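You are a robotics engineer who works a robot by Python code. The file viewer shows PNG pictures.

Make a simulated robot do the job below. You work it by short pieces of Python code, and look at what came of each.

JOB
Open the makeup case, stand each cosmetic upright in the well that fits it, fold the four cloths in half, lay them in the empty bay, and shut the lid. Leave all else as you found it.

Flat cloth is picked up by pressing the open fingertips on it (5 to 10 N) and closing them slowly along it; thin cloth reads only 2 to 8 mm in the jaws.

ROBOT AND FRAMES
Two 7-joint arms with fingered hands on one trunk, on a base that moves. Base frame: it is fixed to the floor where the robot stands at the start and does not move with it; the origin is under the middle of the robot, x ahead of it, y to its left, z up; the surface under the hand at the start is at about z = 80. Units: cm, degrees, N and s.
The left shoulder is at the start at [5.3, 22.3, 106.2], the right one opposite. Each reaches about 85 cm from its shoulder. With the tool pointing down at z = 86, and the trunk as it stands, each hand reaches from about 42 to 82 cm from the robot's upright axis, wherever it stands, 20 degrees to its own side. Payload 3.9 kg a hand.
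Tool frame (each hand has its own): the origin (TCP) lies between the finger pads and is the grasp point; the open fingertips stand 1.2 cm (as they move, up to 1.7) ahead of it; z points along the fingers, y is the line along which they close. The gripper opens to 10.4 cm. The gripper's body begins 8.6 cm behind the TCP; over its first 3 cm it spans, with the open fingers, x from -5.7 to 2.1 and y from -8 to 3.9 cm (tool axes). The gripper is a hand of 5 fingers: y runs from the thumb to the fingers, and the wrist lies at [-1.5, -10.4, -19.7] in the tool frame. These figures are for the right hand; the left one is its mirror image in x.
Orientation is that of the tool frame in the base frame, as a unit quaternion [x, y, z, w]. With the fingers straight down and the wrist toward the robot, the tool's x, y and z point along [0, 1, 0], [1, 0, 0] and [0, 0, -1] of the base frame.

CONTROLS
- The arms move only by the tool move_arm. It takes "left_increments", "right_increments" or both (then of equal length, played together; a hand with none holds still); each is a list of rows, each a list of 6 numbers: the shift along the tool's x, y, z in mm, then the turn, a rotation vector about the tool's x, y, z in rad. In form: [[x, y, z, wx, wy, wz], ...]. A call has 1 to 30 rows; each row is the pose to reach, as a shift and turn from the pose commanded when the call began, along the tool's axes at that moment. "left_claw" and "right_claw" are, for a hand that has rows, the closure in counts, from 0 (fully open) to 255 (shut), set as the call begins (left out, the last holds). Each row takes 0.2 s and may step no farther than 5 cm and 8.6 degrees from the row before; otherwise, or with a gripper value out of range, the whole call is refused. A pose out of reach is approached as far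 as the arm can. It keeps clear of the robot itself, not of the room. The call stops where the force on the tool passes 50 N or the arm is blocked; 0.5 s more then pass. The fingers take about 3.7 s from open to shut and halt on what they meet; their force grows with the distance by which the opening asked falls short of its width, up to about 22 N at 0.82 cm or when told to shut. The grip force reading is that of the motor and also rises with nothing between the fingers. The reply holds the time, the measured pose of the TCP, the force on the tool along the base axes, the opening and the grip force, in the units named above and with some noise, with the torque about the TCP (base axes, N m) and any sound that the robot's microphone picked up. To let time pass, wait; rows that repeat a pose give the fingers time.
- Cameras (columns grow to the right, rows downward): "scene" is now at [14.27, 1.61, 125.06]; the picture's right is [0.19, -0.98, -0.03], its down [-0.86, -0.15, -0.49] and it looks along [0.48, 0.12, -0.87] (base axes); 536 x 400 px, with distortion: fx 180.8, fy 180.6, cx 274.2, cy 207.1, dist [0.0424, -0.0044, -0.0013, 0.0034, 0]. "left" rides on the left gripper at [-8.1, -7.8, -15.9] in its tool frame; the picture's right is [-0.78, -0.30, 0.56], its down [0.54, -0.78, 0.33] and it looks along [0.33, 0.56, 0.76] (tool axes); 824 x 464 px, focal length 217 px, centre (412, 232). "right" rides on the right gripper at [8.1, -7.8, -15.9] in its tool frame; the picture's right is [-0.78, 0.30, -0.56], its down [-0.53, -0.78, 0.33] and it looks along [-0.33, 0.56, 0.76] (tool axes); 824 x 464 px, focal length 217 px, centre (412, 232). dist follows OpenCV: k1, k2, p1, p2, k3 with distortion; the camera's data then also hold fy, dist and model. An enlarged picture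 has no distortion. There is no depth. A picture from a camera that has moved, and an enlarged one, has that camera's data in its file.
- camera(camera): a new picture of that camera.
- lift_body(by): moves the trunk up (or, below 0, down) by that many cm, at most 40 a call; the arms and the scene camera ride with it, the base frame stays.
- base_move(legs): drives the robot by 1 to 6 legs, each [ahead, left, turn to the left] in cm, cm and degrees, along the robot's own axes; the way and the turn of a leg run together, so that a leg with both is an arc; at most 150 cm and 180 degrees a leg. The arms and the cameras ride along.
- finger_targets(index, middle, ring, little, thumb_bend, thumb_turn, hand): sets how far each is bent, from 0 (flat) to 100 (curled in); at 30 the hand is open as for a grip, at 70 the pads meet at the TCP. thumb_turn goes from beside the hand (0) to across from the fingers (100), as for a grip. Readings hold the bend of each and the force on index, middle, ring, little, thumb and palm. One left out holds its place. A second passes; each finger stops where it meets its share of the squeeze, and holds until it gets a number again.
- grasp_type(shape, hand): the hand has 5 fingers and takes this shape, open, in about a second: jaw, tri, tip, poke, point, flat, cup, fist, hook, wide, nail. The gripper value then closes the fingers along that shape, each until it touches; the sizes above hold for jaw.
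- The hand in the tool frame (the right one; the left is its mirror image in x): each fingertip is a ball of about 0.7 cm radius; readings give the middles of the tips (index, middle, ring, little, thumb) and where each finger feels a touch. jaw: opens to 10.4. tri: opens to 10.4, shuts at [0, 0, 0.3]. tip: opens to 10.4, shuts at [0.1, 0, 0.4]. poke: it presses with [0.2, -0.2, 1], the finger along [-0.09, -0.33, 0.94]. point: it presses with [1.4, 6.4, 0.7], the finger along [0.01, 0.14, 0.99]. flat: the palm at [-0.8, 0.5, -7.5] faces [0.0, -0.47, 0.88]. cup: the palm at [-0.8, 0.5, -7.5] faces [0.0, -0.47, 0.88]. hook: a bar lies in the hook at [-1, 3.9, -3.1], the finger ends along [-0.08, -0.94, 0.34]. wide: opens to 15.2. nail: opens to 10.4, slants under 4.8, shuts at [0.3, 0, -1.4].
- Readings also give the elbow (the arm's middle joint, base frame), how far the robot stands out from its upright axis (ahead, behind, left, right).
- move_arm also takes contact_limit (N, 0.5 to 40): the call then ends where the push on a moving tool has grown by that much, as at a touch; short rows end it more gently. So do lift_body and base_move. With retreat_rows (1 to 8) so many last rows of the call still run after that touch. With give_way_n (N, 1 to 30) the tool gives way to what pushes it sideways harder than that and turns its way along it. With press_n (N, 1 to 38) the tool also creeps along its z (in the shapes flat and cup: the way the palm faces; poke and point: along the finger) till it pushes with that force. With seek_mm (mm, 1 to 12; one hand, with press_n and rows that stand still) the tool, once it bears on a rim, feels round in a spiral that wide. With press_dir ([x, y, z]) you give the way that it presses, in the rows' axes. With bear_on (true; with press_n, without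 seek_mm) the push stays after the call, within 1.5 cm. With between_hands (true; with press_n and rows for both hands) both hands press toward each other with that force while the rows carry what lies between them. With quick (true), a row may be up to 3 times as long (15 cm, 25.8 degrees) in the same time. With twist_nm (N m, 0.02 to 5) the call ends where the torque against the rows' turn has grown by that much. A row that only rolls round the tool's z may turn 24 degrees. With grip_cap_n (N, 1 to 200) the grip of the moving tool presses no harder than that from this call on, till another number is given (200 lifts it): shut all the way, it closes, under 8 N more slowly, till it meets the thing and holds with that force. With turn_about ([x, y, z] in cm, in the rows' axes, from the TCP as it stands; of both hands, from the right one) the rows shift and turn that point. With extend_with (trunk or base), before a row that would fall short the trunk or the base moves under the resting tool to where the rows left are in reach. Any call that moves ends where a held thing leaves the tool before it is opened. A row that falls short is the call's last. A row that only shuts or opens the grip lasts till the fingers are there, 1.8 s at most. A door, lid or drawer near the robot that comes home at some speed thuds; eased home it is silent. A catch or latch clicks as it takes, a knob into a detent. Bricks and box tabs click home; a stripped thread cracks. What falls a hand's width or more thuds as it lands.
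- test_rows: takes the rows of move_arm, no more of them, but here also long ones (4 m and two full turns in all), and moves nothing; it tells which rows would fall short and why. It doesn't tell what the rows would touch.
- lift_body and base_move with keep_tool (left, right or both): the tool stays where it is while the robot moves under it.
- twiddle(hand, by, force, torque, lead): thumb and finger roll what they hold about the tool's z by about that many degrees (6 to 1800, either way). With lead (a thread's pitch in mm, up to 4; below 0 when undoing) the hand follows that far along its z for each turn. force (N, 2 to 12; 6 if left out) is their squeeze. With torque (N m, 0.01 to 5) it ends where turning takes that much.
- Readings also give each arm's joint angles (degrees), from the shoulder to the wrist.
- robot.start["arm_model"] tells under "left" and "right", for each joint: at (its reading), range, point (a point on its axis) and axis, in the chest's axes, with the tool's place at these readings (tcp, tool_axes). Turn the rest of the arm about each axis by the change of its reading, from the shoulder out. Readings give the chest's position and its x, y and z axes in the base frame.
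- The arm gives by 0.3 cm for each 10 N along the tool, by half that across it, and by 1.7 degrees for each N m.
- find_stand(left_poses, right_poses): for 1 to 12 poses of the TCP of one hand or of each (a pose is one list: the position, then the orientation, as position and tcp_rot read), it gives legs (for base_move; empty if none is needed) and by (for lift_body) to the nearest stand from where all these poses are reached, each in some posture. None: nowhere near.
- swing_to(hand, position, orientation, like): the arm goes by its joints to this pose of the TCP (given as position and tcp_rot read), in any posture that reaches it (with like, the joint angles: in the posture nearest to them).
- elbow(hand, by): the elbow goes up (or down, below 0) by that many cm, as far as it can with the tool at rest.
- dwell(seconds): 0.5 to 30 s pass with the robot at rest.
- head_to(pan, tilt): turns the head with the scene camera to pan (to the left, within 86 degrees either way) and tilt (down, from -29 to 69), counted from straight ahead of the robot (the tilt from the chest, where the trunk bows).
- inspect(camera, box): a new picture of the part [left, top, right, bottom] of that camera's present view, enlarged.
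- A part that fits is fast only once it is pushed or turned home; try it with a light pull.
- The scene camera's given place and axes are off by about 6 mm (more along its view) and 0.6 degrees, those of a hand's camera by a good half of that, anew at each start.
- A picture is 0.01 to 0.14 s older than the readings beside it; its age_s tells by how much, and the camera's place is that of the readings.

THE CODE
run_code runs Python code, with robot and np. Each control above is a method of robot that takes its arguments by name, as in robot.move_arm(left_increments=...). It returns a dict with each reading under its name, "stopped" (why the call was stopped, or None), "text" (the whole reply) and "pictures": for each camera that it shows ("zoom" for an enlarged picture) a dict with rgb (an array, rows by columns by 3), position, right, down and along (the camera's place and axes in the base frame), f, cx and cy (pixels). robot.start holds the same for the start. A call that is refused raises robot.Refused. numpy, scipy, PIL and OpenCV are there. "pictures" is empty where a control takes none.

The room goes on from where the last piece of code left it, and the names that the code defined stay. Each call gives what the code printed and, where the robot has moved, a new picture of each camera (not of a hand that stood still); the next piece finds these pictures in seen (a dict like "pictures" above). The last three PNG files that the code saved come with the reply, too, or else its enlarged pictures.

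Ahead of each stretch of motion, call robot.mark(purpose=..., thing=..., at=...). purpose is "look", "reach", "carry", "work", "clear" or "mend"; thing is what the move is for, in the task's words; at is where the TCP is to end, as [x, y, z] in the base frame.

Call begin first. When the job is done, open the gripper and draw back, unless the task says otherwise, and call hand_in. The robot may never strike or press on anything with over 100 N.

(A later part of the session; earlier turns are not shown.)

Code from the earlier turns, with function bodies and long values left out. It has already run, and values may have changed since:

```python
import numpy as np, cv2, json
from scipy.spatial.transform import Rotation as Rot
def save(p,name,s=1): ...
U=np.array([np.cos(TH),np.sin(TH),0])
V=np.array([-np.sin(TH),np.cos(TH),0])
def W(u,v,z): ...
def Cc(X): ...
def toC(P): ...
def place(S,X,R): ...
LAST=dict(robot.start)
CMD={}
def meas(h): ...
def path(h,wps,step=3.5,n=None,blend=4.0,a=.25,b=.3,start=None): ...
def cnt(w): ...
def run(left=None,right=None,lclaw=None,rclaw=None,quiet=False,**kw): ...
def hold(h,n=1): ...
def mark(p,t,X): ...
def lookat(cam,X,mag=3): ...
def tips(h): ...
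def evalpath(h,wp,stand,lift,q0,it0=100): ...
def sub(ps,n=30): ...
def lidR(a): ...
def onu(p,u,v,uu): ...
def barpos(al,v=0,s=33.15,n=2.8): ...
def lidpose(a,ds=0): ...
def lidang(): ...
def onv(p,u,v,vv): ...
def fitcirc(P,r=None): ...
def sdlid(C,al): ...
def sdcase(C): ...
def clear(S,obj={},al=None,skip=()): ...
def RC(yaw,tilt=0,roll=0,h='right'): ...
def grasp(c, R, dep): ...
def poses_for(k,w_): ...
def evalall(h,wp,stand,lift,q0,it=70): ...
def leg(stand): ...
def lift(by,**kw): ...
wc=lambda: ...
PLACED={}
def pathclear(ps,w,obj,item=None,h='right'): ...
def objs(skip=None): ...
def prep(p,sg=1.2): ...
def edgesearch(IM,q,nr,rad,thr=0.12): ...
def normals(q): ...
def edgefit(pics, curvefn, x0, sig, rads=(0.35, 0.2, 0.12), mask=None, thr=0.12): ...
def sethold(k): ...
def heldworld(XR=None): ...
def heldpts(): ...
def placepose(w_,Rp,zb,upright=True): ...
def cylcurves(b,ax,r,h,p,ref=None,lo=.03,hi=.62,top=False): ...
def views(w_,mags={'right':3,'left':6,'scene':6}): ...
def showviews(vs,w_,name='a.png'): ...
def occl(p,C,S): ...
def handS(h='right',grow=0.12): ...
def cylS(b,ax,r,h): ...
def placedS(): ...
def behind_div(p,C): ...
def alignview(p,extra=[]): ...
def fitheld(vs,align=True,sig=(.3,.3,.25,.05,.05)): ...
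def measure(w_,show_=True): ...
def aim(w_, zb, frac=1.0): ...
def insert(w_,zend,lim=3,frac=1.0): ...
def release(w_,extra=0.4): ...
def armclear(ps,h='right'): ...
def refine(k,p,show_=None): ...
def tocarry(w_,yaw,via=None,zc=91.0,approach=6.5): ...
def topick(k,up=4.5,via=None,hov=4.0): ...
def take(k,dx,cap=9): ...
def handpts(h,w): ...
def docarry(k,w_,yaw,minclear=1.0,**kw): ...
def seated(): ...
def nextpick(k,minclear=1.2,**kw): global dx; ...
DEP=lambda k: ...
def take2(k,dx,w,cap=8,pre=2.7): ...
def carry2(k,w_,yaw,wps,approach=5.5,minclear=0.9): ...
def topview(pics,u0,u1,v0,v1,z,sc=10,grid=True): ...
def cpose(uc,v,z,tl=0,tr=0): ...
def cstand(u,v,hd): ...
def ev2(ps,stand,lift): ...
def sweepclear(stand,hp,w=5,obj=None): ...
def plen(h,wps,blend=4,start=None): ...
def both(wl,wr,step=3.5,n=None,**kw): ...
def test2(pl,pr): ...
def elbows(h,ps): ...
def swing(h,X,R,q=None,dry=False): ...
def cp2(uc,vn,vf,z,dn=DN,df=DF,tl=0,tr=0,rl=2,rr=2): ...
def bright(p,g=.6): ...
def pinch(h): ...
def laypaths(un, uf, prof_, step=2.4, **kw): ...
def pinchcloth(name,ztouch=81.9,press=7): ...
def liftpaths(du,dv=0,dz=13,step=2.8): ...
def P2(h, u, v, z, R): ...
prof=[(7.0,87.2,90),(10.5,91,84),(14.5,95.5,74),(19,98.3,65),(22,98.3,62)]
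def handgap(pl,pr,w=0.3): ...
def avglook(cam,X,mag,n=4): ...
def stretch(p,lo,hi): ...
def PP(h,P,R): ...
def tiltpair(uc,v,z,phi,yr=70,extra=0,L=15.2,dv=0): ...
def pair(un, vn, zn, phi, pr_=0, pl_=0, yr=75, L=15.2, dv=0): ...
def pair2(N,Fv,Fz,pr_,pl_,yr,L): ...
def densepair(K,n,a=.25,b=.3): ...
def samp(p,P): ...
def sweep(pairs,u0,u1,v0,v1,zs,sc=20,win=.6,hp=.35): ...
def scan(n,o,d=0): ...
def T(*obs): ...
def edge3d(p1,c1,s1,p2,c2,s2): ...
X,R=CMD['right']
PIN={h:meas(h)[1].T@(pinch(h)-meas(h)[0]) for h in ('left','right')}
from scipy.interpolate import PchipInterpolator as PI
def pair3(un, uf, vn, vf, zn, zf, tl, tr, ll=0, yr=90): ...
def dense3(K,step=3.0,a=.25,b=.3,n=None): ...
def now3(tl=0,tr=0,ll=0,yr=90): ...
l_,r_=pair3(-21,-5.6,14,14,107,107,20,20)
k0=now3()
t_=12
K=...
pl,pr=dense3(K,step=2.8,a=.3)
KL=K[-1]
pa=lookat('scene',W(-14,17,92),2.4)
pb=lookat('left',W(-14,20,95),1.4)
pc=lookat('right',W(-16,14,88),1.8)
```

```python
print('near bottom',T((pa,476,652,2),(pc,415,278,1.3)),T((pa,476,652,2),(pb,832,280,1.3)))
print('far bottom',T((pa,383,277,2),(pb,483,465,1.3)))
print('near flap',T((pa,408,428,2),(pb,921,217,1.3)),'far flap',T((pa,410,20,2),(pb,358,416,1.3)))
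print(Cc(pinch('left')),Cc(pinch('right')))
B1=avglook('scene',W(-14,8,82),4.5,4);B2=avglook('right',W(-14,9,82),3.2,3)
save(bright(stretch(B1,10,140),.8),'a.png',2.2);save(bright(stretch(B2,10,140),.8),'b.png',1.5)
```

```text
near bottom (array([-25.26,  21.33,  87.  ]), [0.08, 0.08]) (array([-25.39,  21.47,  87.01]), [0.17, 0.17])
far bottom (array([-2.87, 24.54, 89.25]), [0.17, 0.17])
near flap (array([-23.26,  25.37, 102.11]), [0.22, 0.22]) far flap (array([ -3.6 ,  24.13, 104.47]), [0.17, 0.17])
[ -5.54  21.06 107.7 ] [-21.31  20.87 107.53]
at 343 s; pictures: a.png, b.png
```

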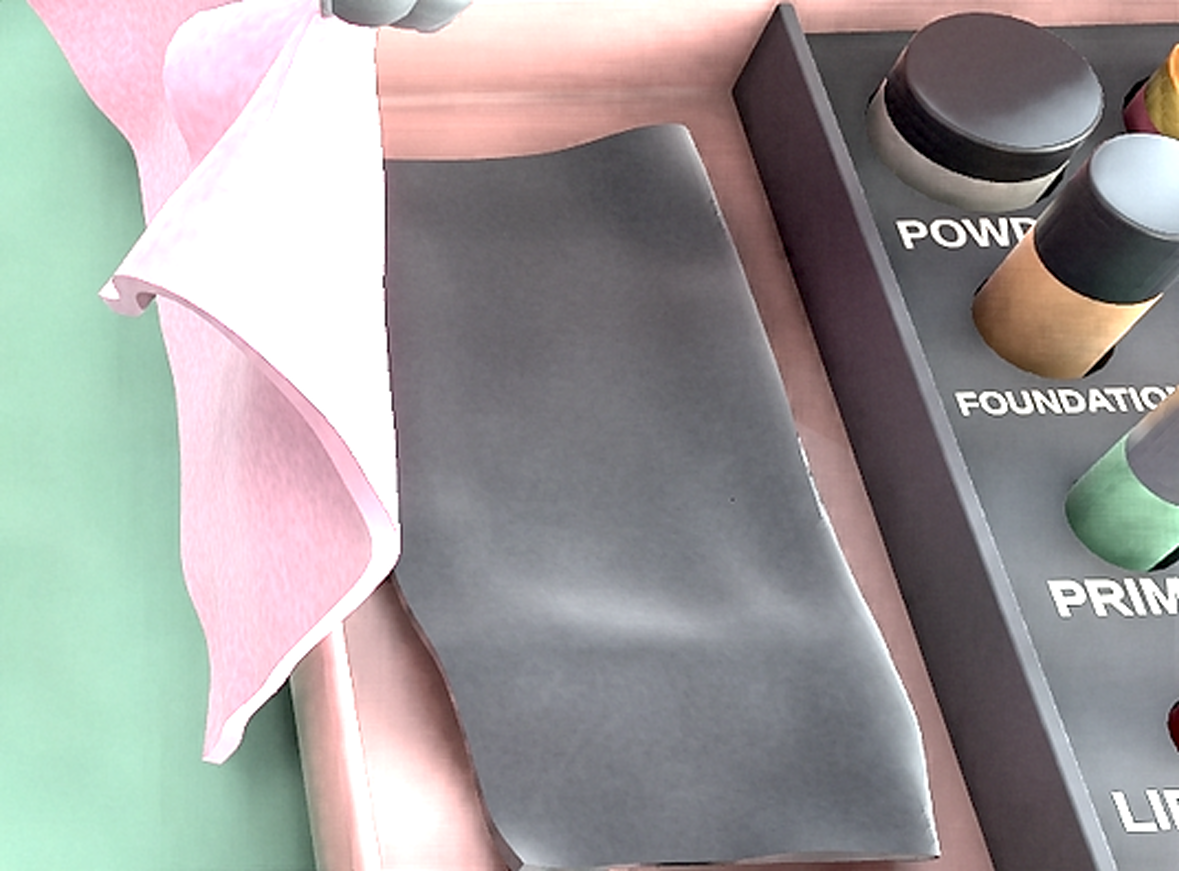

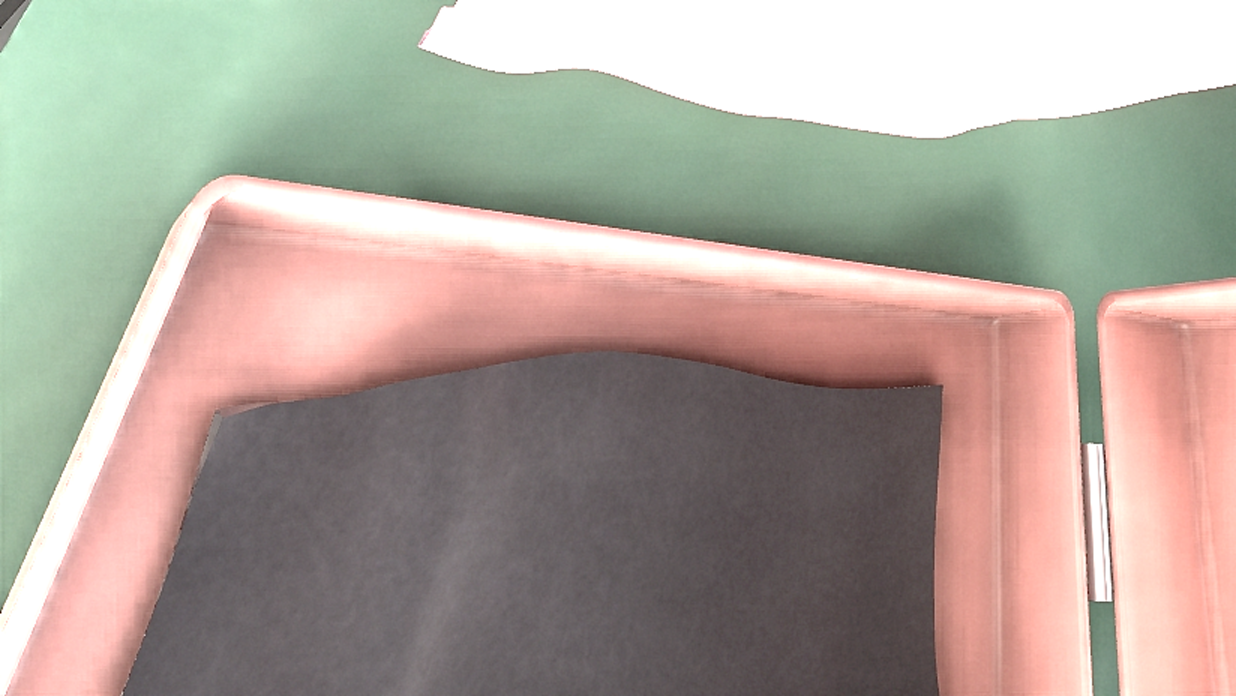

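```python
d1=lookat('scene',W(0,100,100),2.5)
r_=robot.inspect(camera='right',box=[400,40,600,200]);d2=r_['pictures']['zoom']
r_=robot.inspect(camera='scene',box=[0,0,160,120]);d1=r_['pictures']['zoom']
save(d1,'a.png',1.5);save(d2,'b.png',1.2)
K=[KL,(-21.4,-5.55,21.5,21,101.6,100.2,8,8,3,80),(-21.4,-5.55,26,25.5,100.2,98.4,6,6,2,80),(-21.4,-5.55,31,30,96,94.3,4,4,0,80),(-21.4,-5.55,37.5,36,89.8,88.3,0,0,0,80),(-21.4,-5.55,41.5,40,86.8,85.4,0,0,0,80),(-21.4,-5.55,40.6,39.3,83.3,82.8,0,0,0,80)]
pl,pr=dense3(K,step=2.6,a=.2,b=.25)
print(len(pl),test2(pl,pr)[:420],pathclear(pl,.3,PLACED,h='left'),pathclear(pr,.3,PLACED,h='right'),handgap(pl,pr).min())
for h,p in (('left',pl),('right',pr)):
    m=evalpath(h,p,LAST['robot x, y, heading'],1,LAST[h+'_joint angles']);print('   ',h,np.round(m[:3],1),m[3][-1].round(0),Cc(m[4][-1]).round(0))
```

```text
17 every row is in reach ((1.7, 'table'), 16, 17) ((2.3, 'table'), 16, 17) 5.6
    left [33.8  0.  24.1] [ 75.  64. -69. 110. 104. -61. -39.] [-23.  74. 101.]
    right [21.5  0.  11.4] [ 89.   2. -89. 110.  70. -56.  18.] [-22.  -0. 102.]
at 343 s; pictures: scene, a.png, b.png
```

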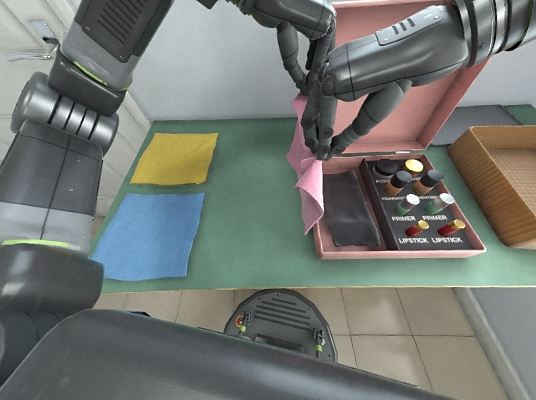

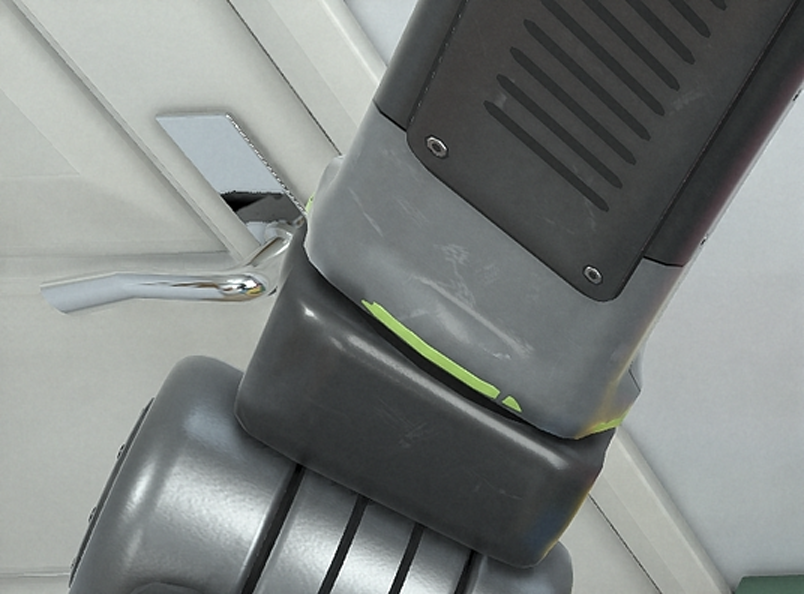

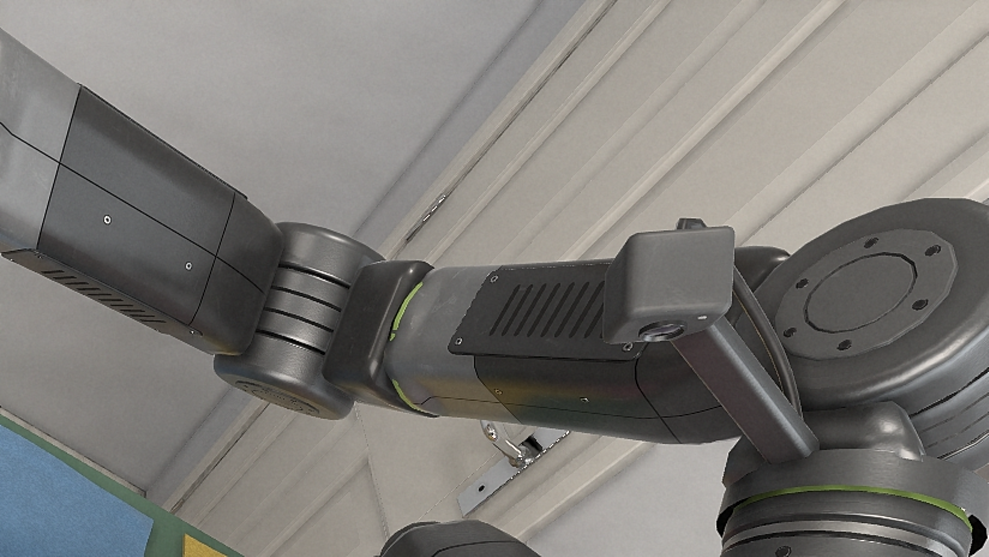

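```python
mark('mend','pink cloth',pr[-1][0])
run(left=pl,right=pr)
pa=lookat('scene',W(-14,33,81),2.8); pb=lookat('left',W(-10,38,81),1.4); pc=lookat('right',W(-18,32,81),1.4)
save(bright(pa,.8),'a.png',2);save(bright(pb,.8),'b.png',1.3);save(bright(pc,.8),'c.png',1.3)
```

```text
t 347.2 stopped: None | base [3.66, 37.07, -17.5] chest [4.41, 36.7, 107.64]
  left uvz [-5.87 38.94 83.22] err [-0.12 -0.06 -0.19] 0.4deg F [-0.3, 0.2, 0.2] M [-0.01, 0.0, 0.02] w 0.0 g 13.8 ff [0.1, 0.0, 0.0, 0.0, 0.0, 0.1]
     q [68.0, 61.2, -60.0, 108.3, 101.0, -65.5, -38.6] elbow [-23.  73.  99.]
  right uvz [-21.55  40.99  83.79] err [-0.03 -0.14 -0.26] 0.2deg F [0.2, -0.4, 1.5] M [-0.06, 0.02, 0.01] w 0.0 g 13.6 ff [0.0, 0.0, 0.0, 0.0, 0.0, 0.0]
     q [105.9, 1.0, -103.8, 109.0, 78.5, -37.1, 22.8] elbow [-22.   0. 111.]
   * left joints allow a turn about the tool's z of : [150.0, -110.0]
   * right joints allow a turn about the tool's z of : [100.0, -100.0]
at 347 s; pictures: scene, right, left, a.png, b.png, c.png
```

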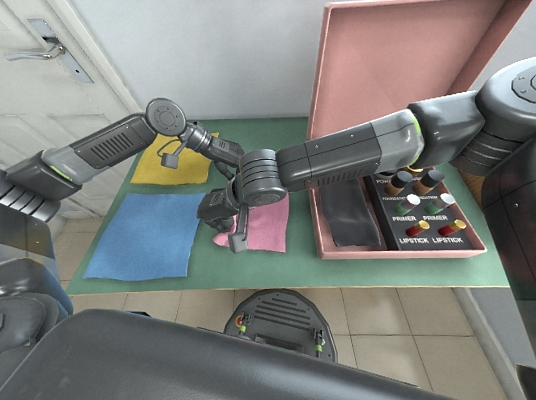

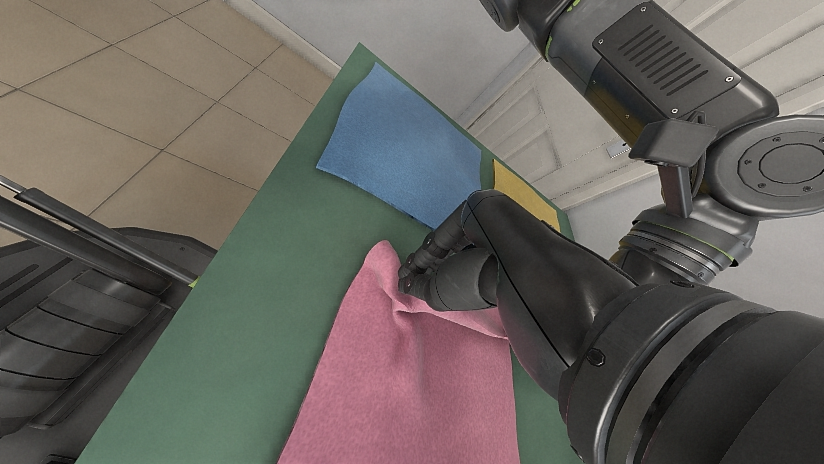

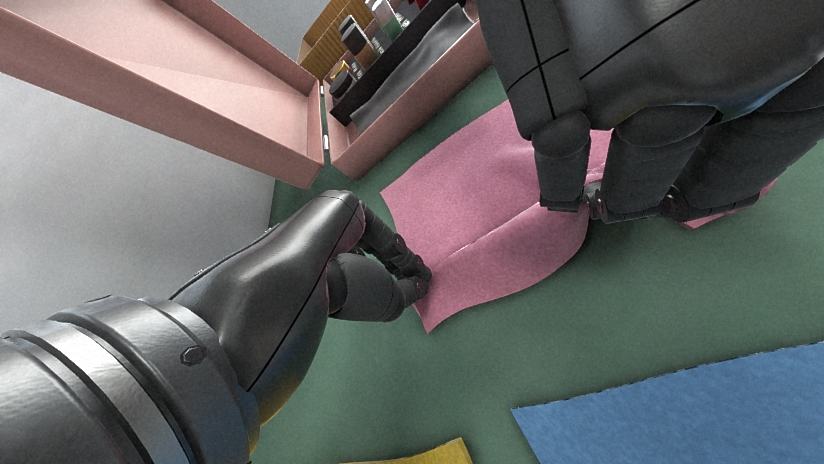

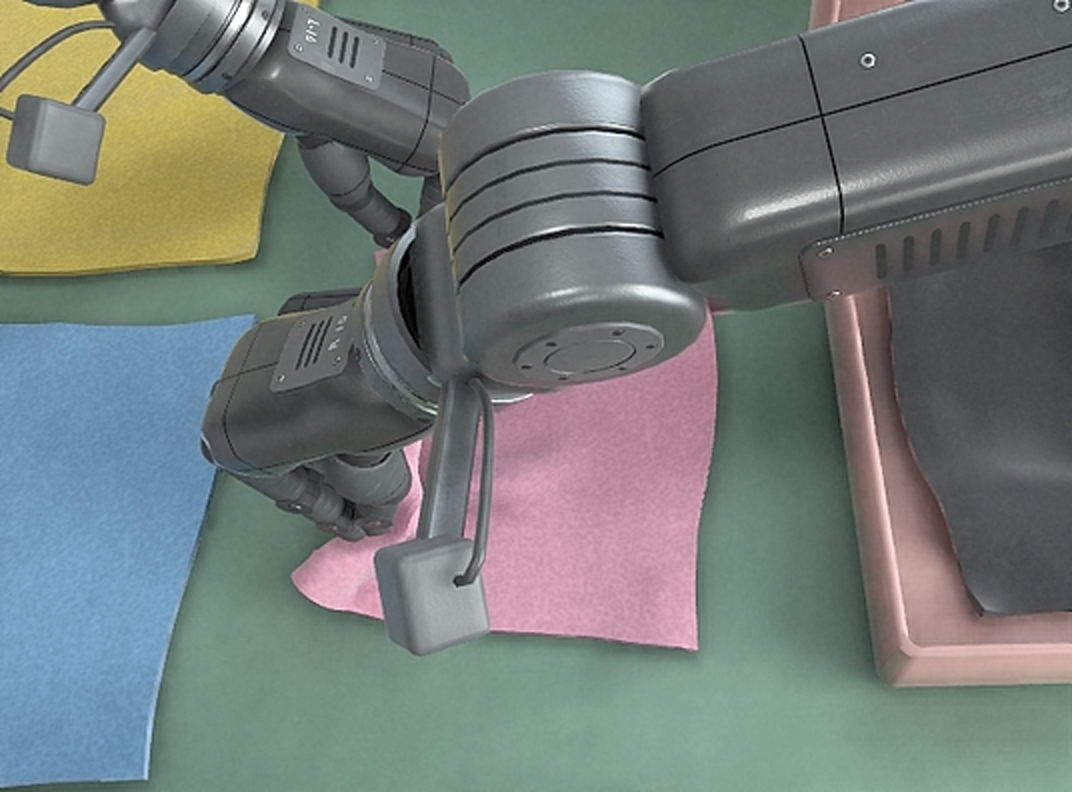

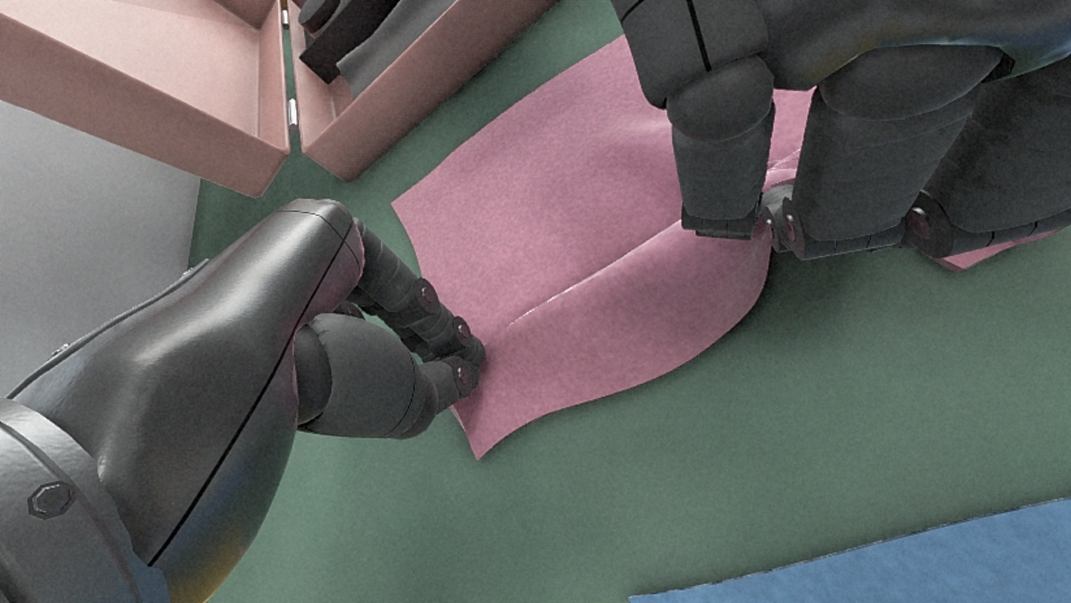

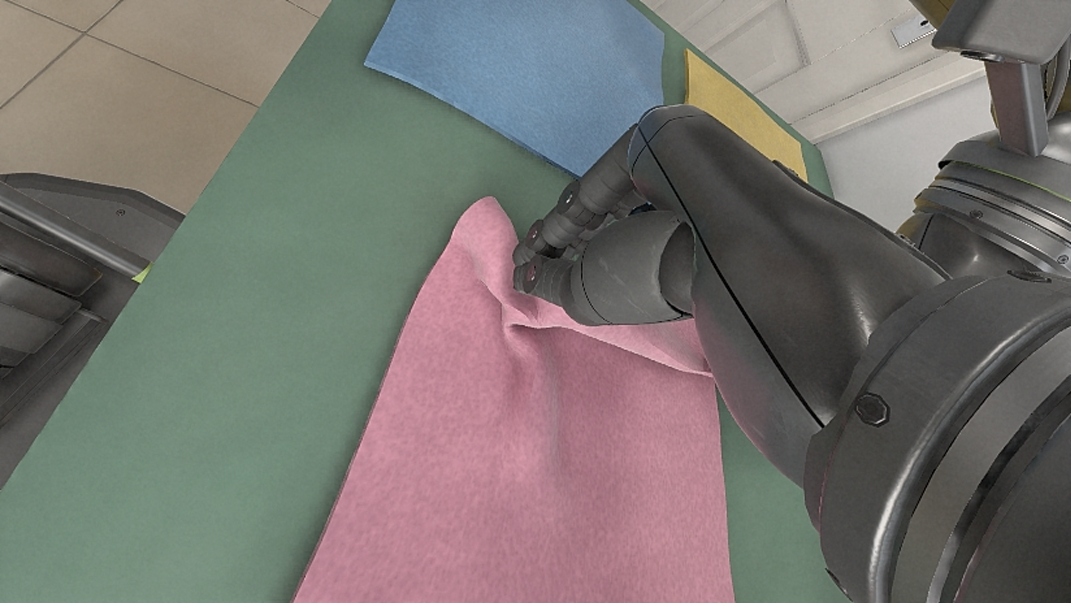

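```python
Xl,Rl0=CMD['left'];Xr,Rr0=CMD['right']
gr=(W(-24.3,10.6,85.2),RC(90,0,2,'right'))
for dv_,w_ in ((0,3.4),(-.3,3.0)):
    print('low',clear(place(handpts('right',w_),gr[0]-[0,0,3.4]+dv_*V,gr[1]),PLACED))
pl1=path('left',[(Xl+[0,0,1.0],Rl0)],n=3,a=.6,b=0);pr1=path('right',[(Xr+[0,0,1.0],Rr0)],n=3,a=.6,b=0)
pl2=path('left',[(Xl+[0,0,6],Rl0),(W(-5.6,28,90),Rl0)],n=14,start=pl1[-1],a=.1)
pr2=path('right',[(Xr+[0,0,7]-2*V,Rr0),(W(-23.5,22,91.5),RC(86,0,2,'right')),(W(-24.3,11.5,90),gr[1]),gr],n=14,start=pr1[-1],a=.1)
print(test2(pl1+pl2,pr1+pr2)[:300],pathclear(pr2,3.4,PLACED,h='right'),pathclear(pl2,4.4,PLACED,h='left'),handgap(pl2,pr2,4).min(),max(np.linalg.norm(pr2[i+1][0]-pr2[i][0]) for i in range(13)))
mark('mend','black cloth',gr[0])
run(left=pl1+pl2,right=pr1+pr2,lclaw=cnt(4.2),rclaw=cnt(3.4))
print(toC(tips('right')))
pa=lookat('scene',W(-18,22,81),2.6); pb=lookat('scene',W(-23,10,82),6); pc=lookat('right',W(-24,10,82),4)
save(bright(pa,.8),'a.png',2);save(bright(pb,.6),'b.png',2);save(bright(pc,.6),'c.png',1.3)
```

```text
low (0.1, 'table')
low (0.1, 'table')
every row is in reach ((2.1, 'case'), 13, 14) ((3.4, 'table'), 0, 14) 6.1 3.315119936788794
t 351.9 stopped: None | base [3.66, 37.07, -17.5] chest [4.32, 36.49, 107.7]
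  left uvz [-5.71 27.92 89.88] err [-0.12 -0.07 -0.12] 0.2deg F [-0.1, 0.2, 0.5] M [0.01, 0.0, 0.0] w 4.29 g 0.0 ff [0.0, 0.1, 0.0, 0.1, 0.0, 0.1]
     q [79.3, 43.7, -61.1, 105.1, 94.4, -71.6, -20.9] elbow [-17.  65. 100.]
  right uvz [-24.24  10.44  84.87] err [ 0.04 -0.17 -0.33] 0.4deg F [0.0, -0.3, 1.2] M [-0.05, -0.01, -0.01] w 3.31 g 0.1 ff [0.1, 0.0, 0.0, 0.1, 0.0, 0.0]
     q [97.5, 58.8, -95.5, 126.4, 112.6, -54.6, -44.2] elbow [-42. -24. 107.]
   * left joints allow a turn about the tool's z of : [160.0, -180.0]
   * right joints allow a turn about the tool's z of : [50.0, -170.0]
[[-24.85  12.86  84.51]
 [-23.13  12.95  84.58]
 [-21.54  12.98  84.98]
 [-20.06  13.13  86.2 ]
 [-24.29   7.96  84.47]]
at 352 s; pictures: scene, right, left, a.png, b.png, c.png
```

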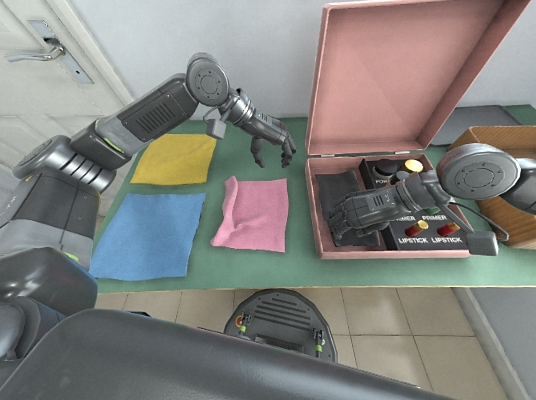

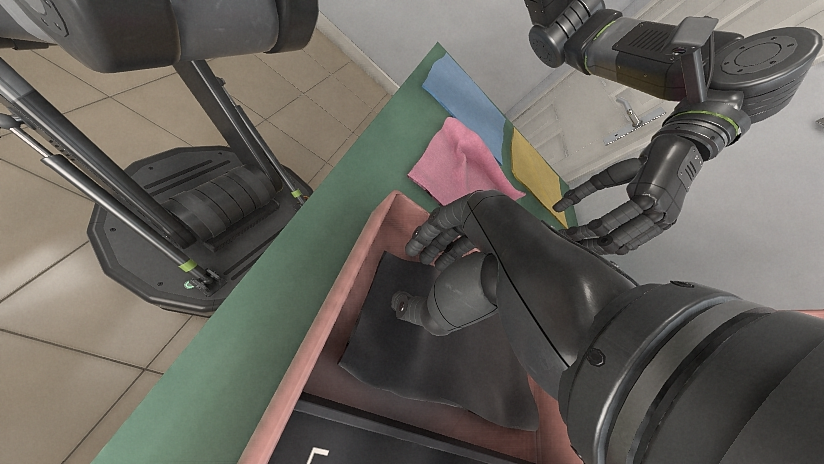

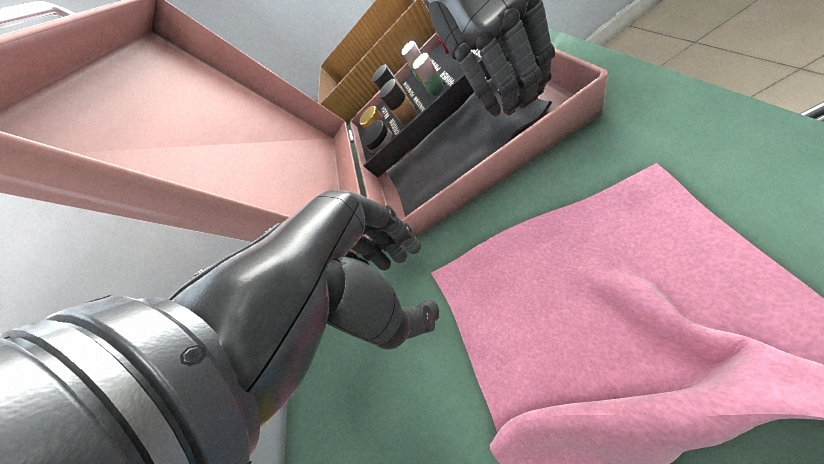

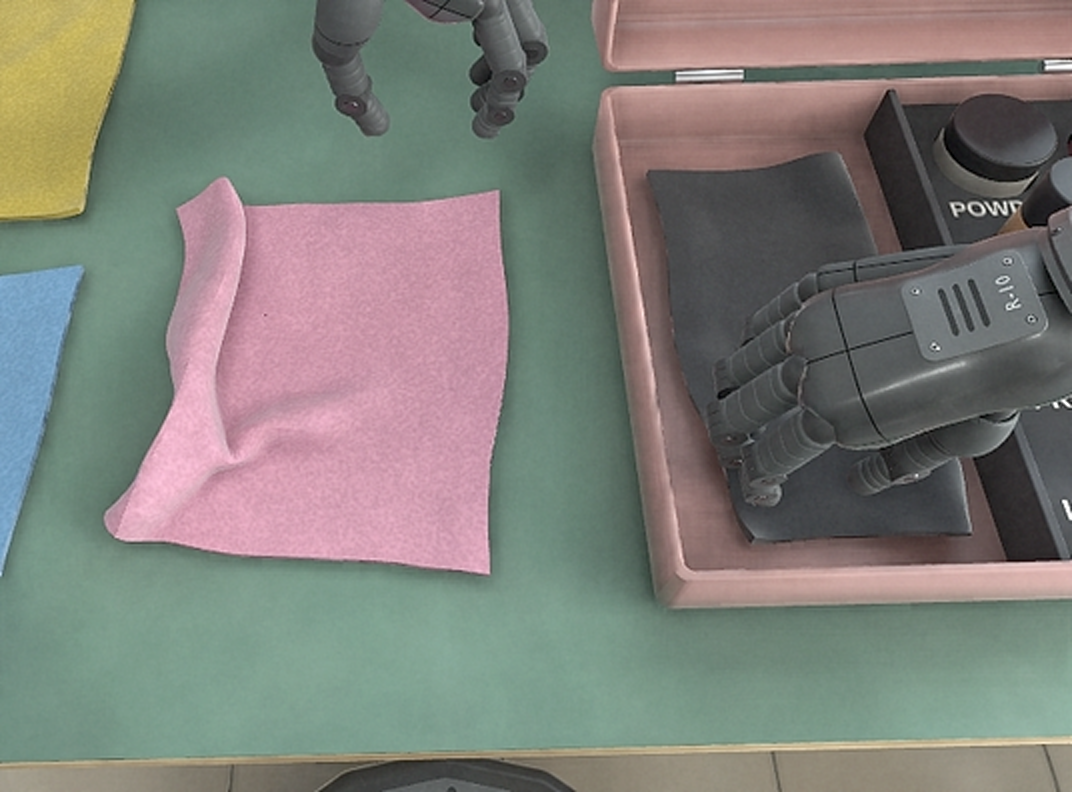

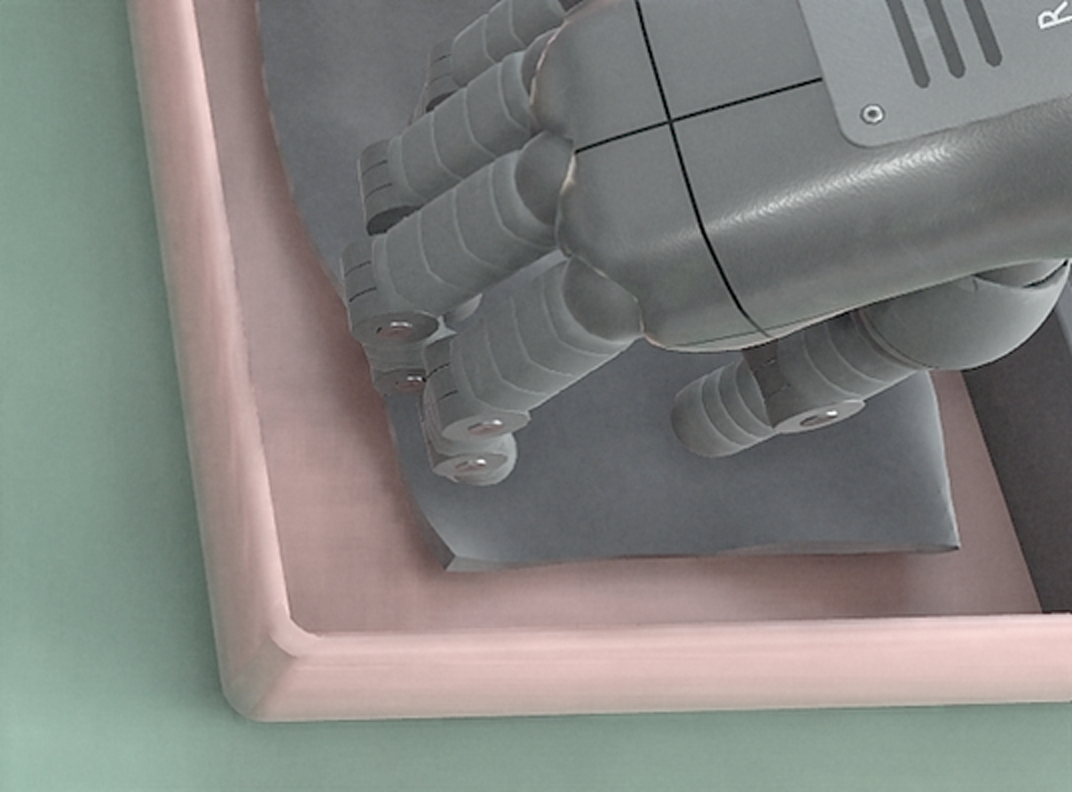

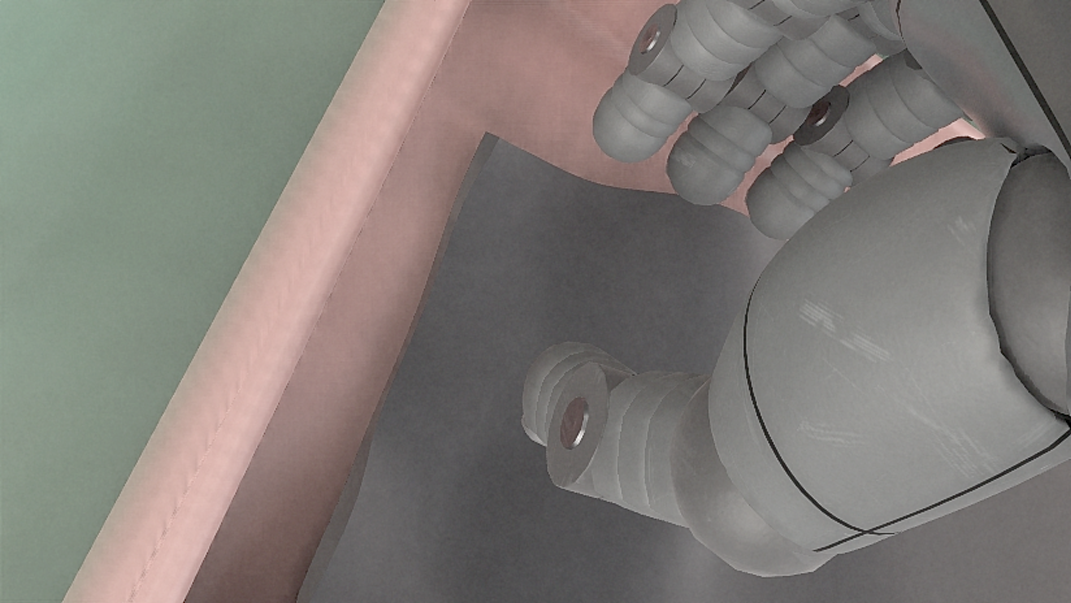

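```python
X,R=CMD['right'];g=(W(-24.8,10.6,82.3),R)
print(clear(place(handpts('right',3.4),*g),PLACED,skip=('table',)))
run(right=path('right',[g],n=4,a=0,b=.4),quiet=True);print(LAST['right_contact_force'])
run(right=hold('right',4),press_n=4,quiet=True);print(LAST['right_contact_force'],toC(tips('right')),LAST['right_touch'])
run(right=hold('right',9),press_n=4,rclaw=255,grip_cap_n=7)
print(toC(tips('right')))
pb=lookat('scene',W(-23,10,82),6); pc=lookat('right',W(-24,10,82),4)
save(bright(pb,.6),'b.png',2);save(bright(pc,.6),'c.png',1.3)
```

```text
(1.3, 'case')
[0.7, 0.0, 3.9]
[0.4, -0.1, 4.9] [[-25.38  12.92  81.77]
 [-23.78  12.92  81.79]
 [-22.08  13.03  82.25]
 [-20.6   13.19  83.48]
 [-24.79   8.08  81.75]] [[0.51, 1.71, 0.39], [-0.91, 1.69, 0.49], None, None, [-0.1, -1.7, 0.25]]
t 358.1 stopped: None | base [3.66, 37.07, -17.5] chest [4.27, 36.52, 107.71]
  right uvz [-24.81  10.52  82.16] err [0. 0. 0.] 0.0deg F [-1.1, 0.6, 4.6] M [-0.04, -0.01, 0.01] w 0.0 g 7.1 ff [0.0, 0.0, 0.0, 0.0, 0.1, 0.1]
     q [95.5, 58.8, -99.0, 126.7, 109.4, -51.1, -45.3] elbow [-42. -24. 106.]
   * left_mean force : [0.06, 0.14, 0.32]
   * right_mean force : [0.16, 0.29, 4.36]
   * right joints allow a turn about the tool's z of : [50.0, -170.0]
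[[-25.4   10.49  81.95]
 [-23.71  10.45  81.77]
 [-21.96  10.59  82.07]
 [-20.58  10.59  83.38]
 [-24.86   8.93  81.77]]
at 358 s; pictures: scene, right, b.png, c.png
```

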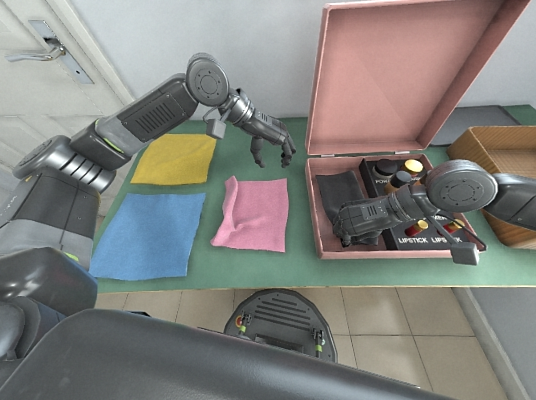

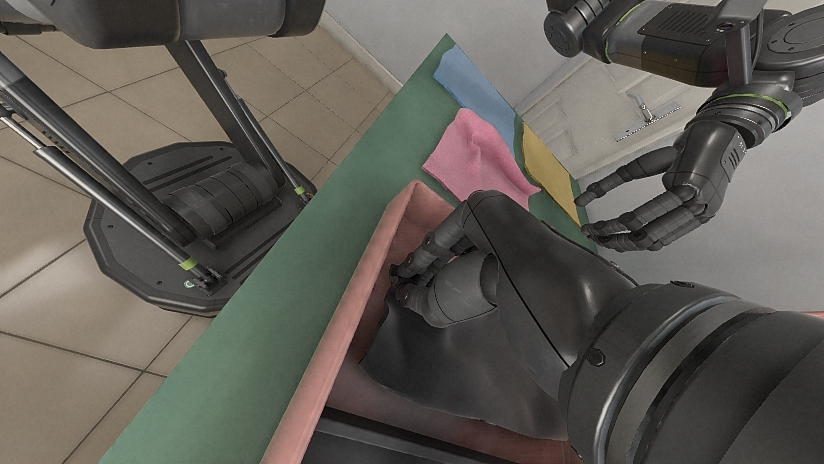

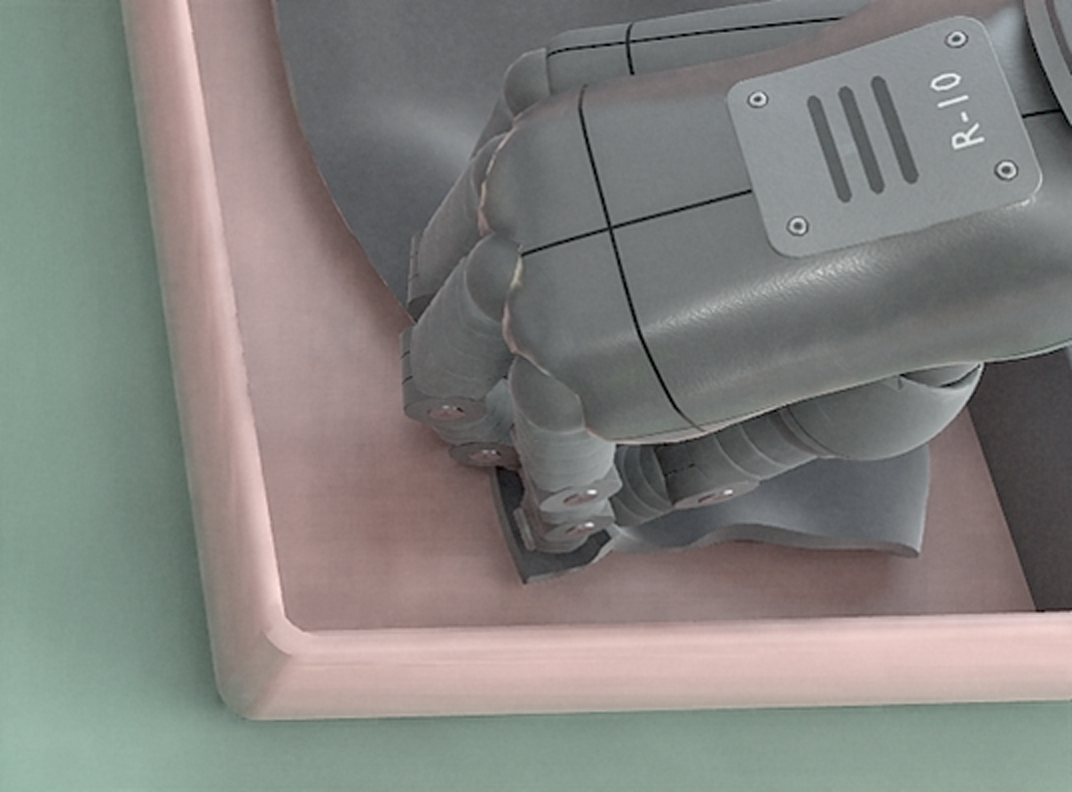

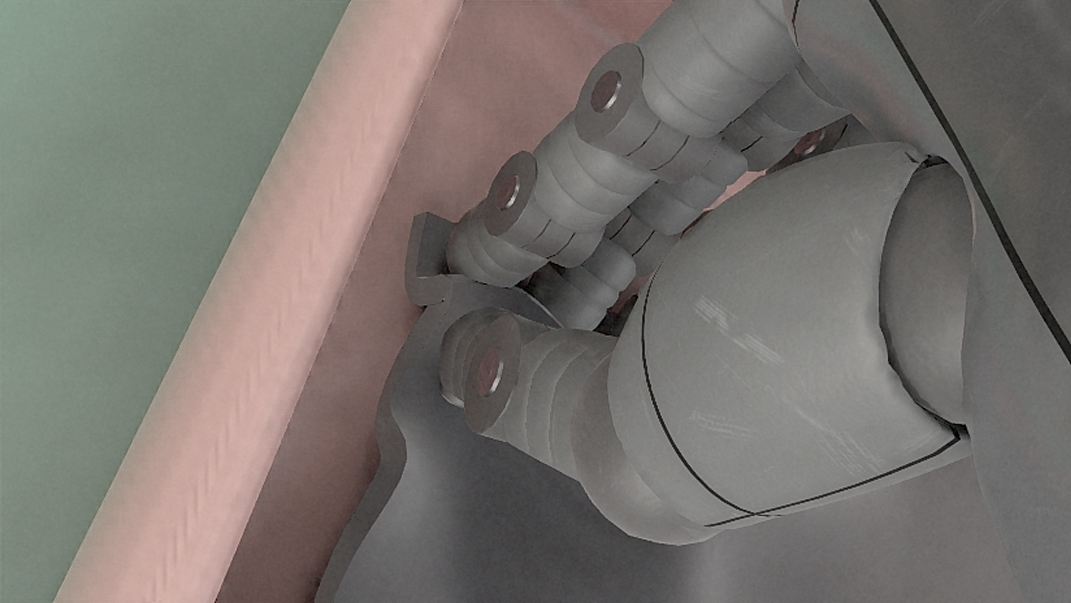

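```python
X,R=CMD['right']
pr=path('right',[(W(-24.3,9.6,85.5),R),(W(-22.3,5.5,90.0),R)],step=2.2,a=.35)
print(pathclear(pr,.3,PLACED,h='right'))
mark('mend','black cloth',pr[-1][0])
run(right=pr,rclaw=255,grip_cap_n=14)
pa=avglook('scene',W(-17,9,83),5,2); pb=avglook('left',W(-18,9,83),4,2); pc=avglook('right',W(-22,9,83),3,2)
for p_,n_,s_ in ((pa,'a',2.2),(pb,'b',1.4),(pc,'c',1.4)): save(bright(stretch(p_,8,170),.7),n_+'.png',s_)
```

```text
((1.2, 'table'), 0, 6)
t 359.7 stopped: None | base [3.66, 37.07, -17.5] chest [4.32, 36.47, 107.7]
  right uvz [-22.28   5.44  89.99] err [ 0.02 -0.06 -0.01] 0.2deg F [0.1, 0.2, 0.8] M [-0.09, 0.01, 0.01] w 0.0 g 14.6 ff [0.0, 0.1, 0.0, 0.0, 0.0, 0.0]
     q [101.6, 63.3, -90.1, 119.5, 123.2, -65.7, -52.2] elbow [-44. -25. 108.]
   * right joints allow a turn about the tool's z of : [70.0, -160.0]
at 360 s; pictures: scene, right, a.png, b.png, c.png
```

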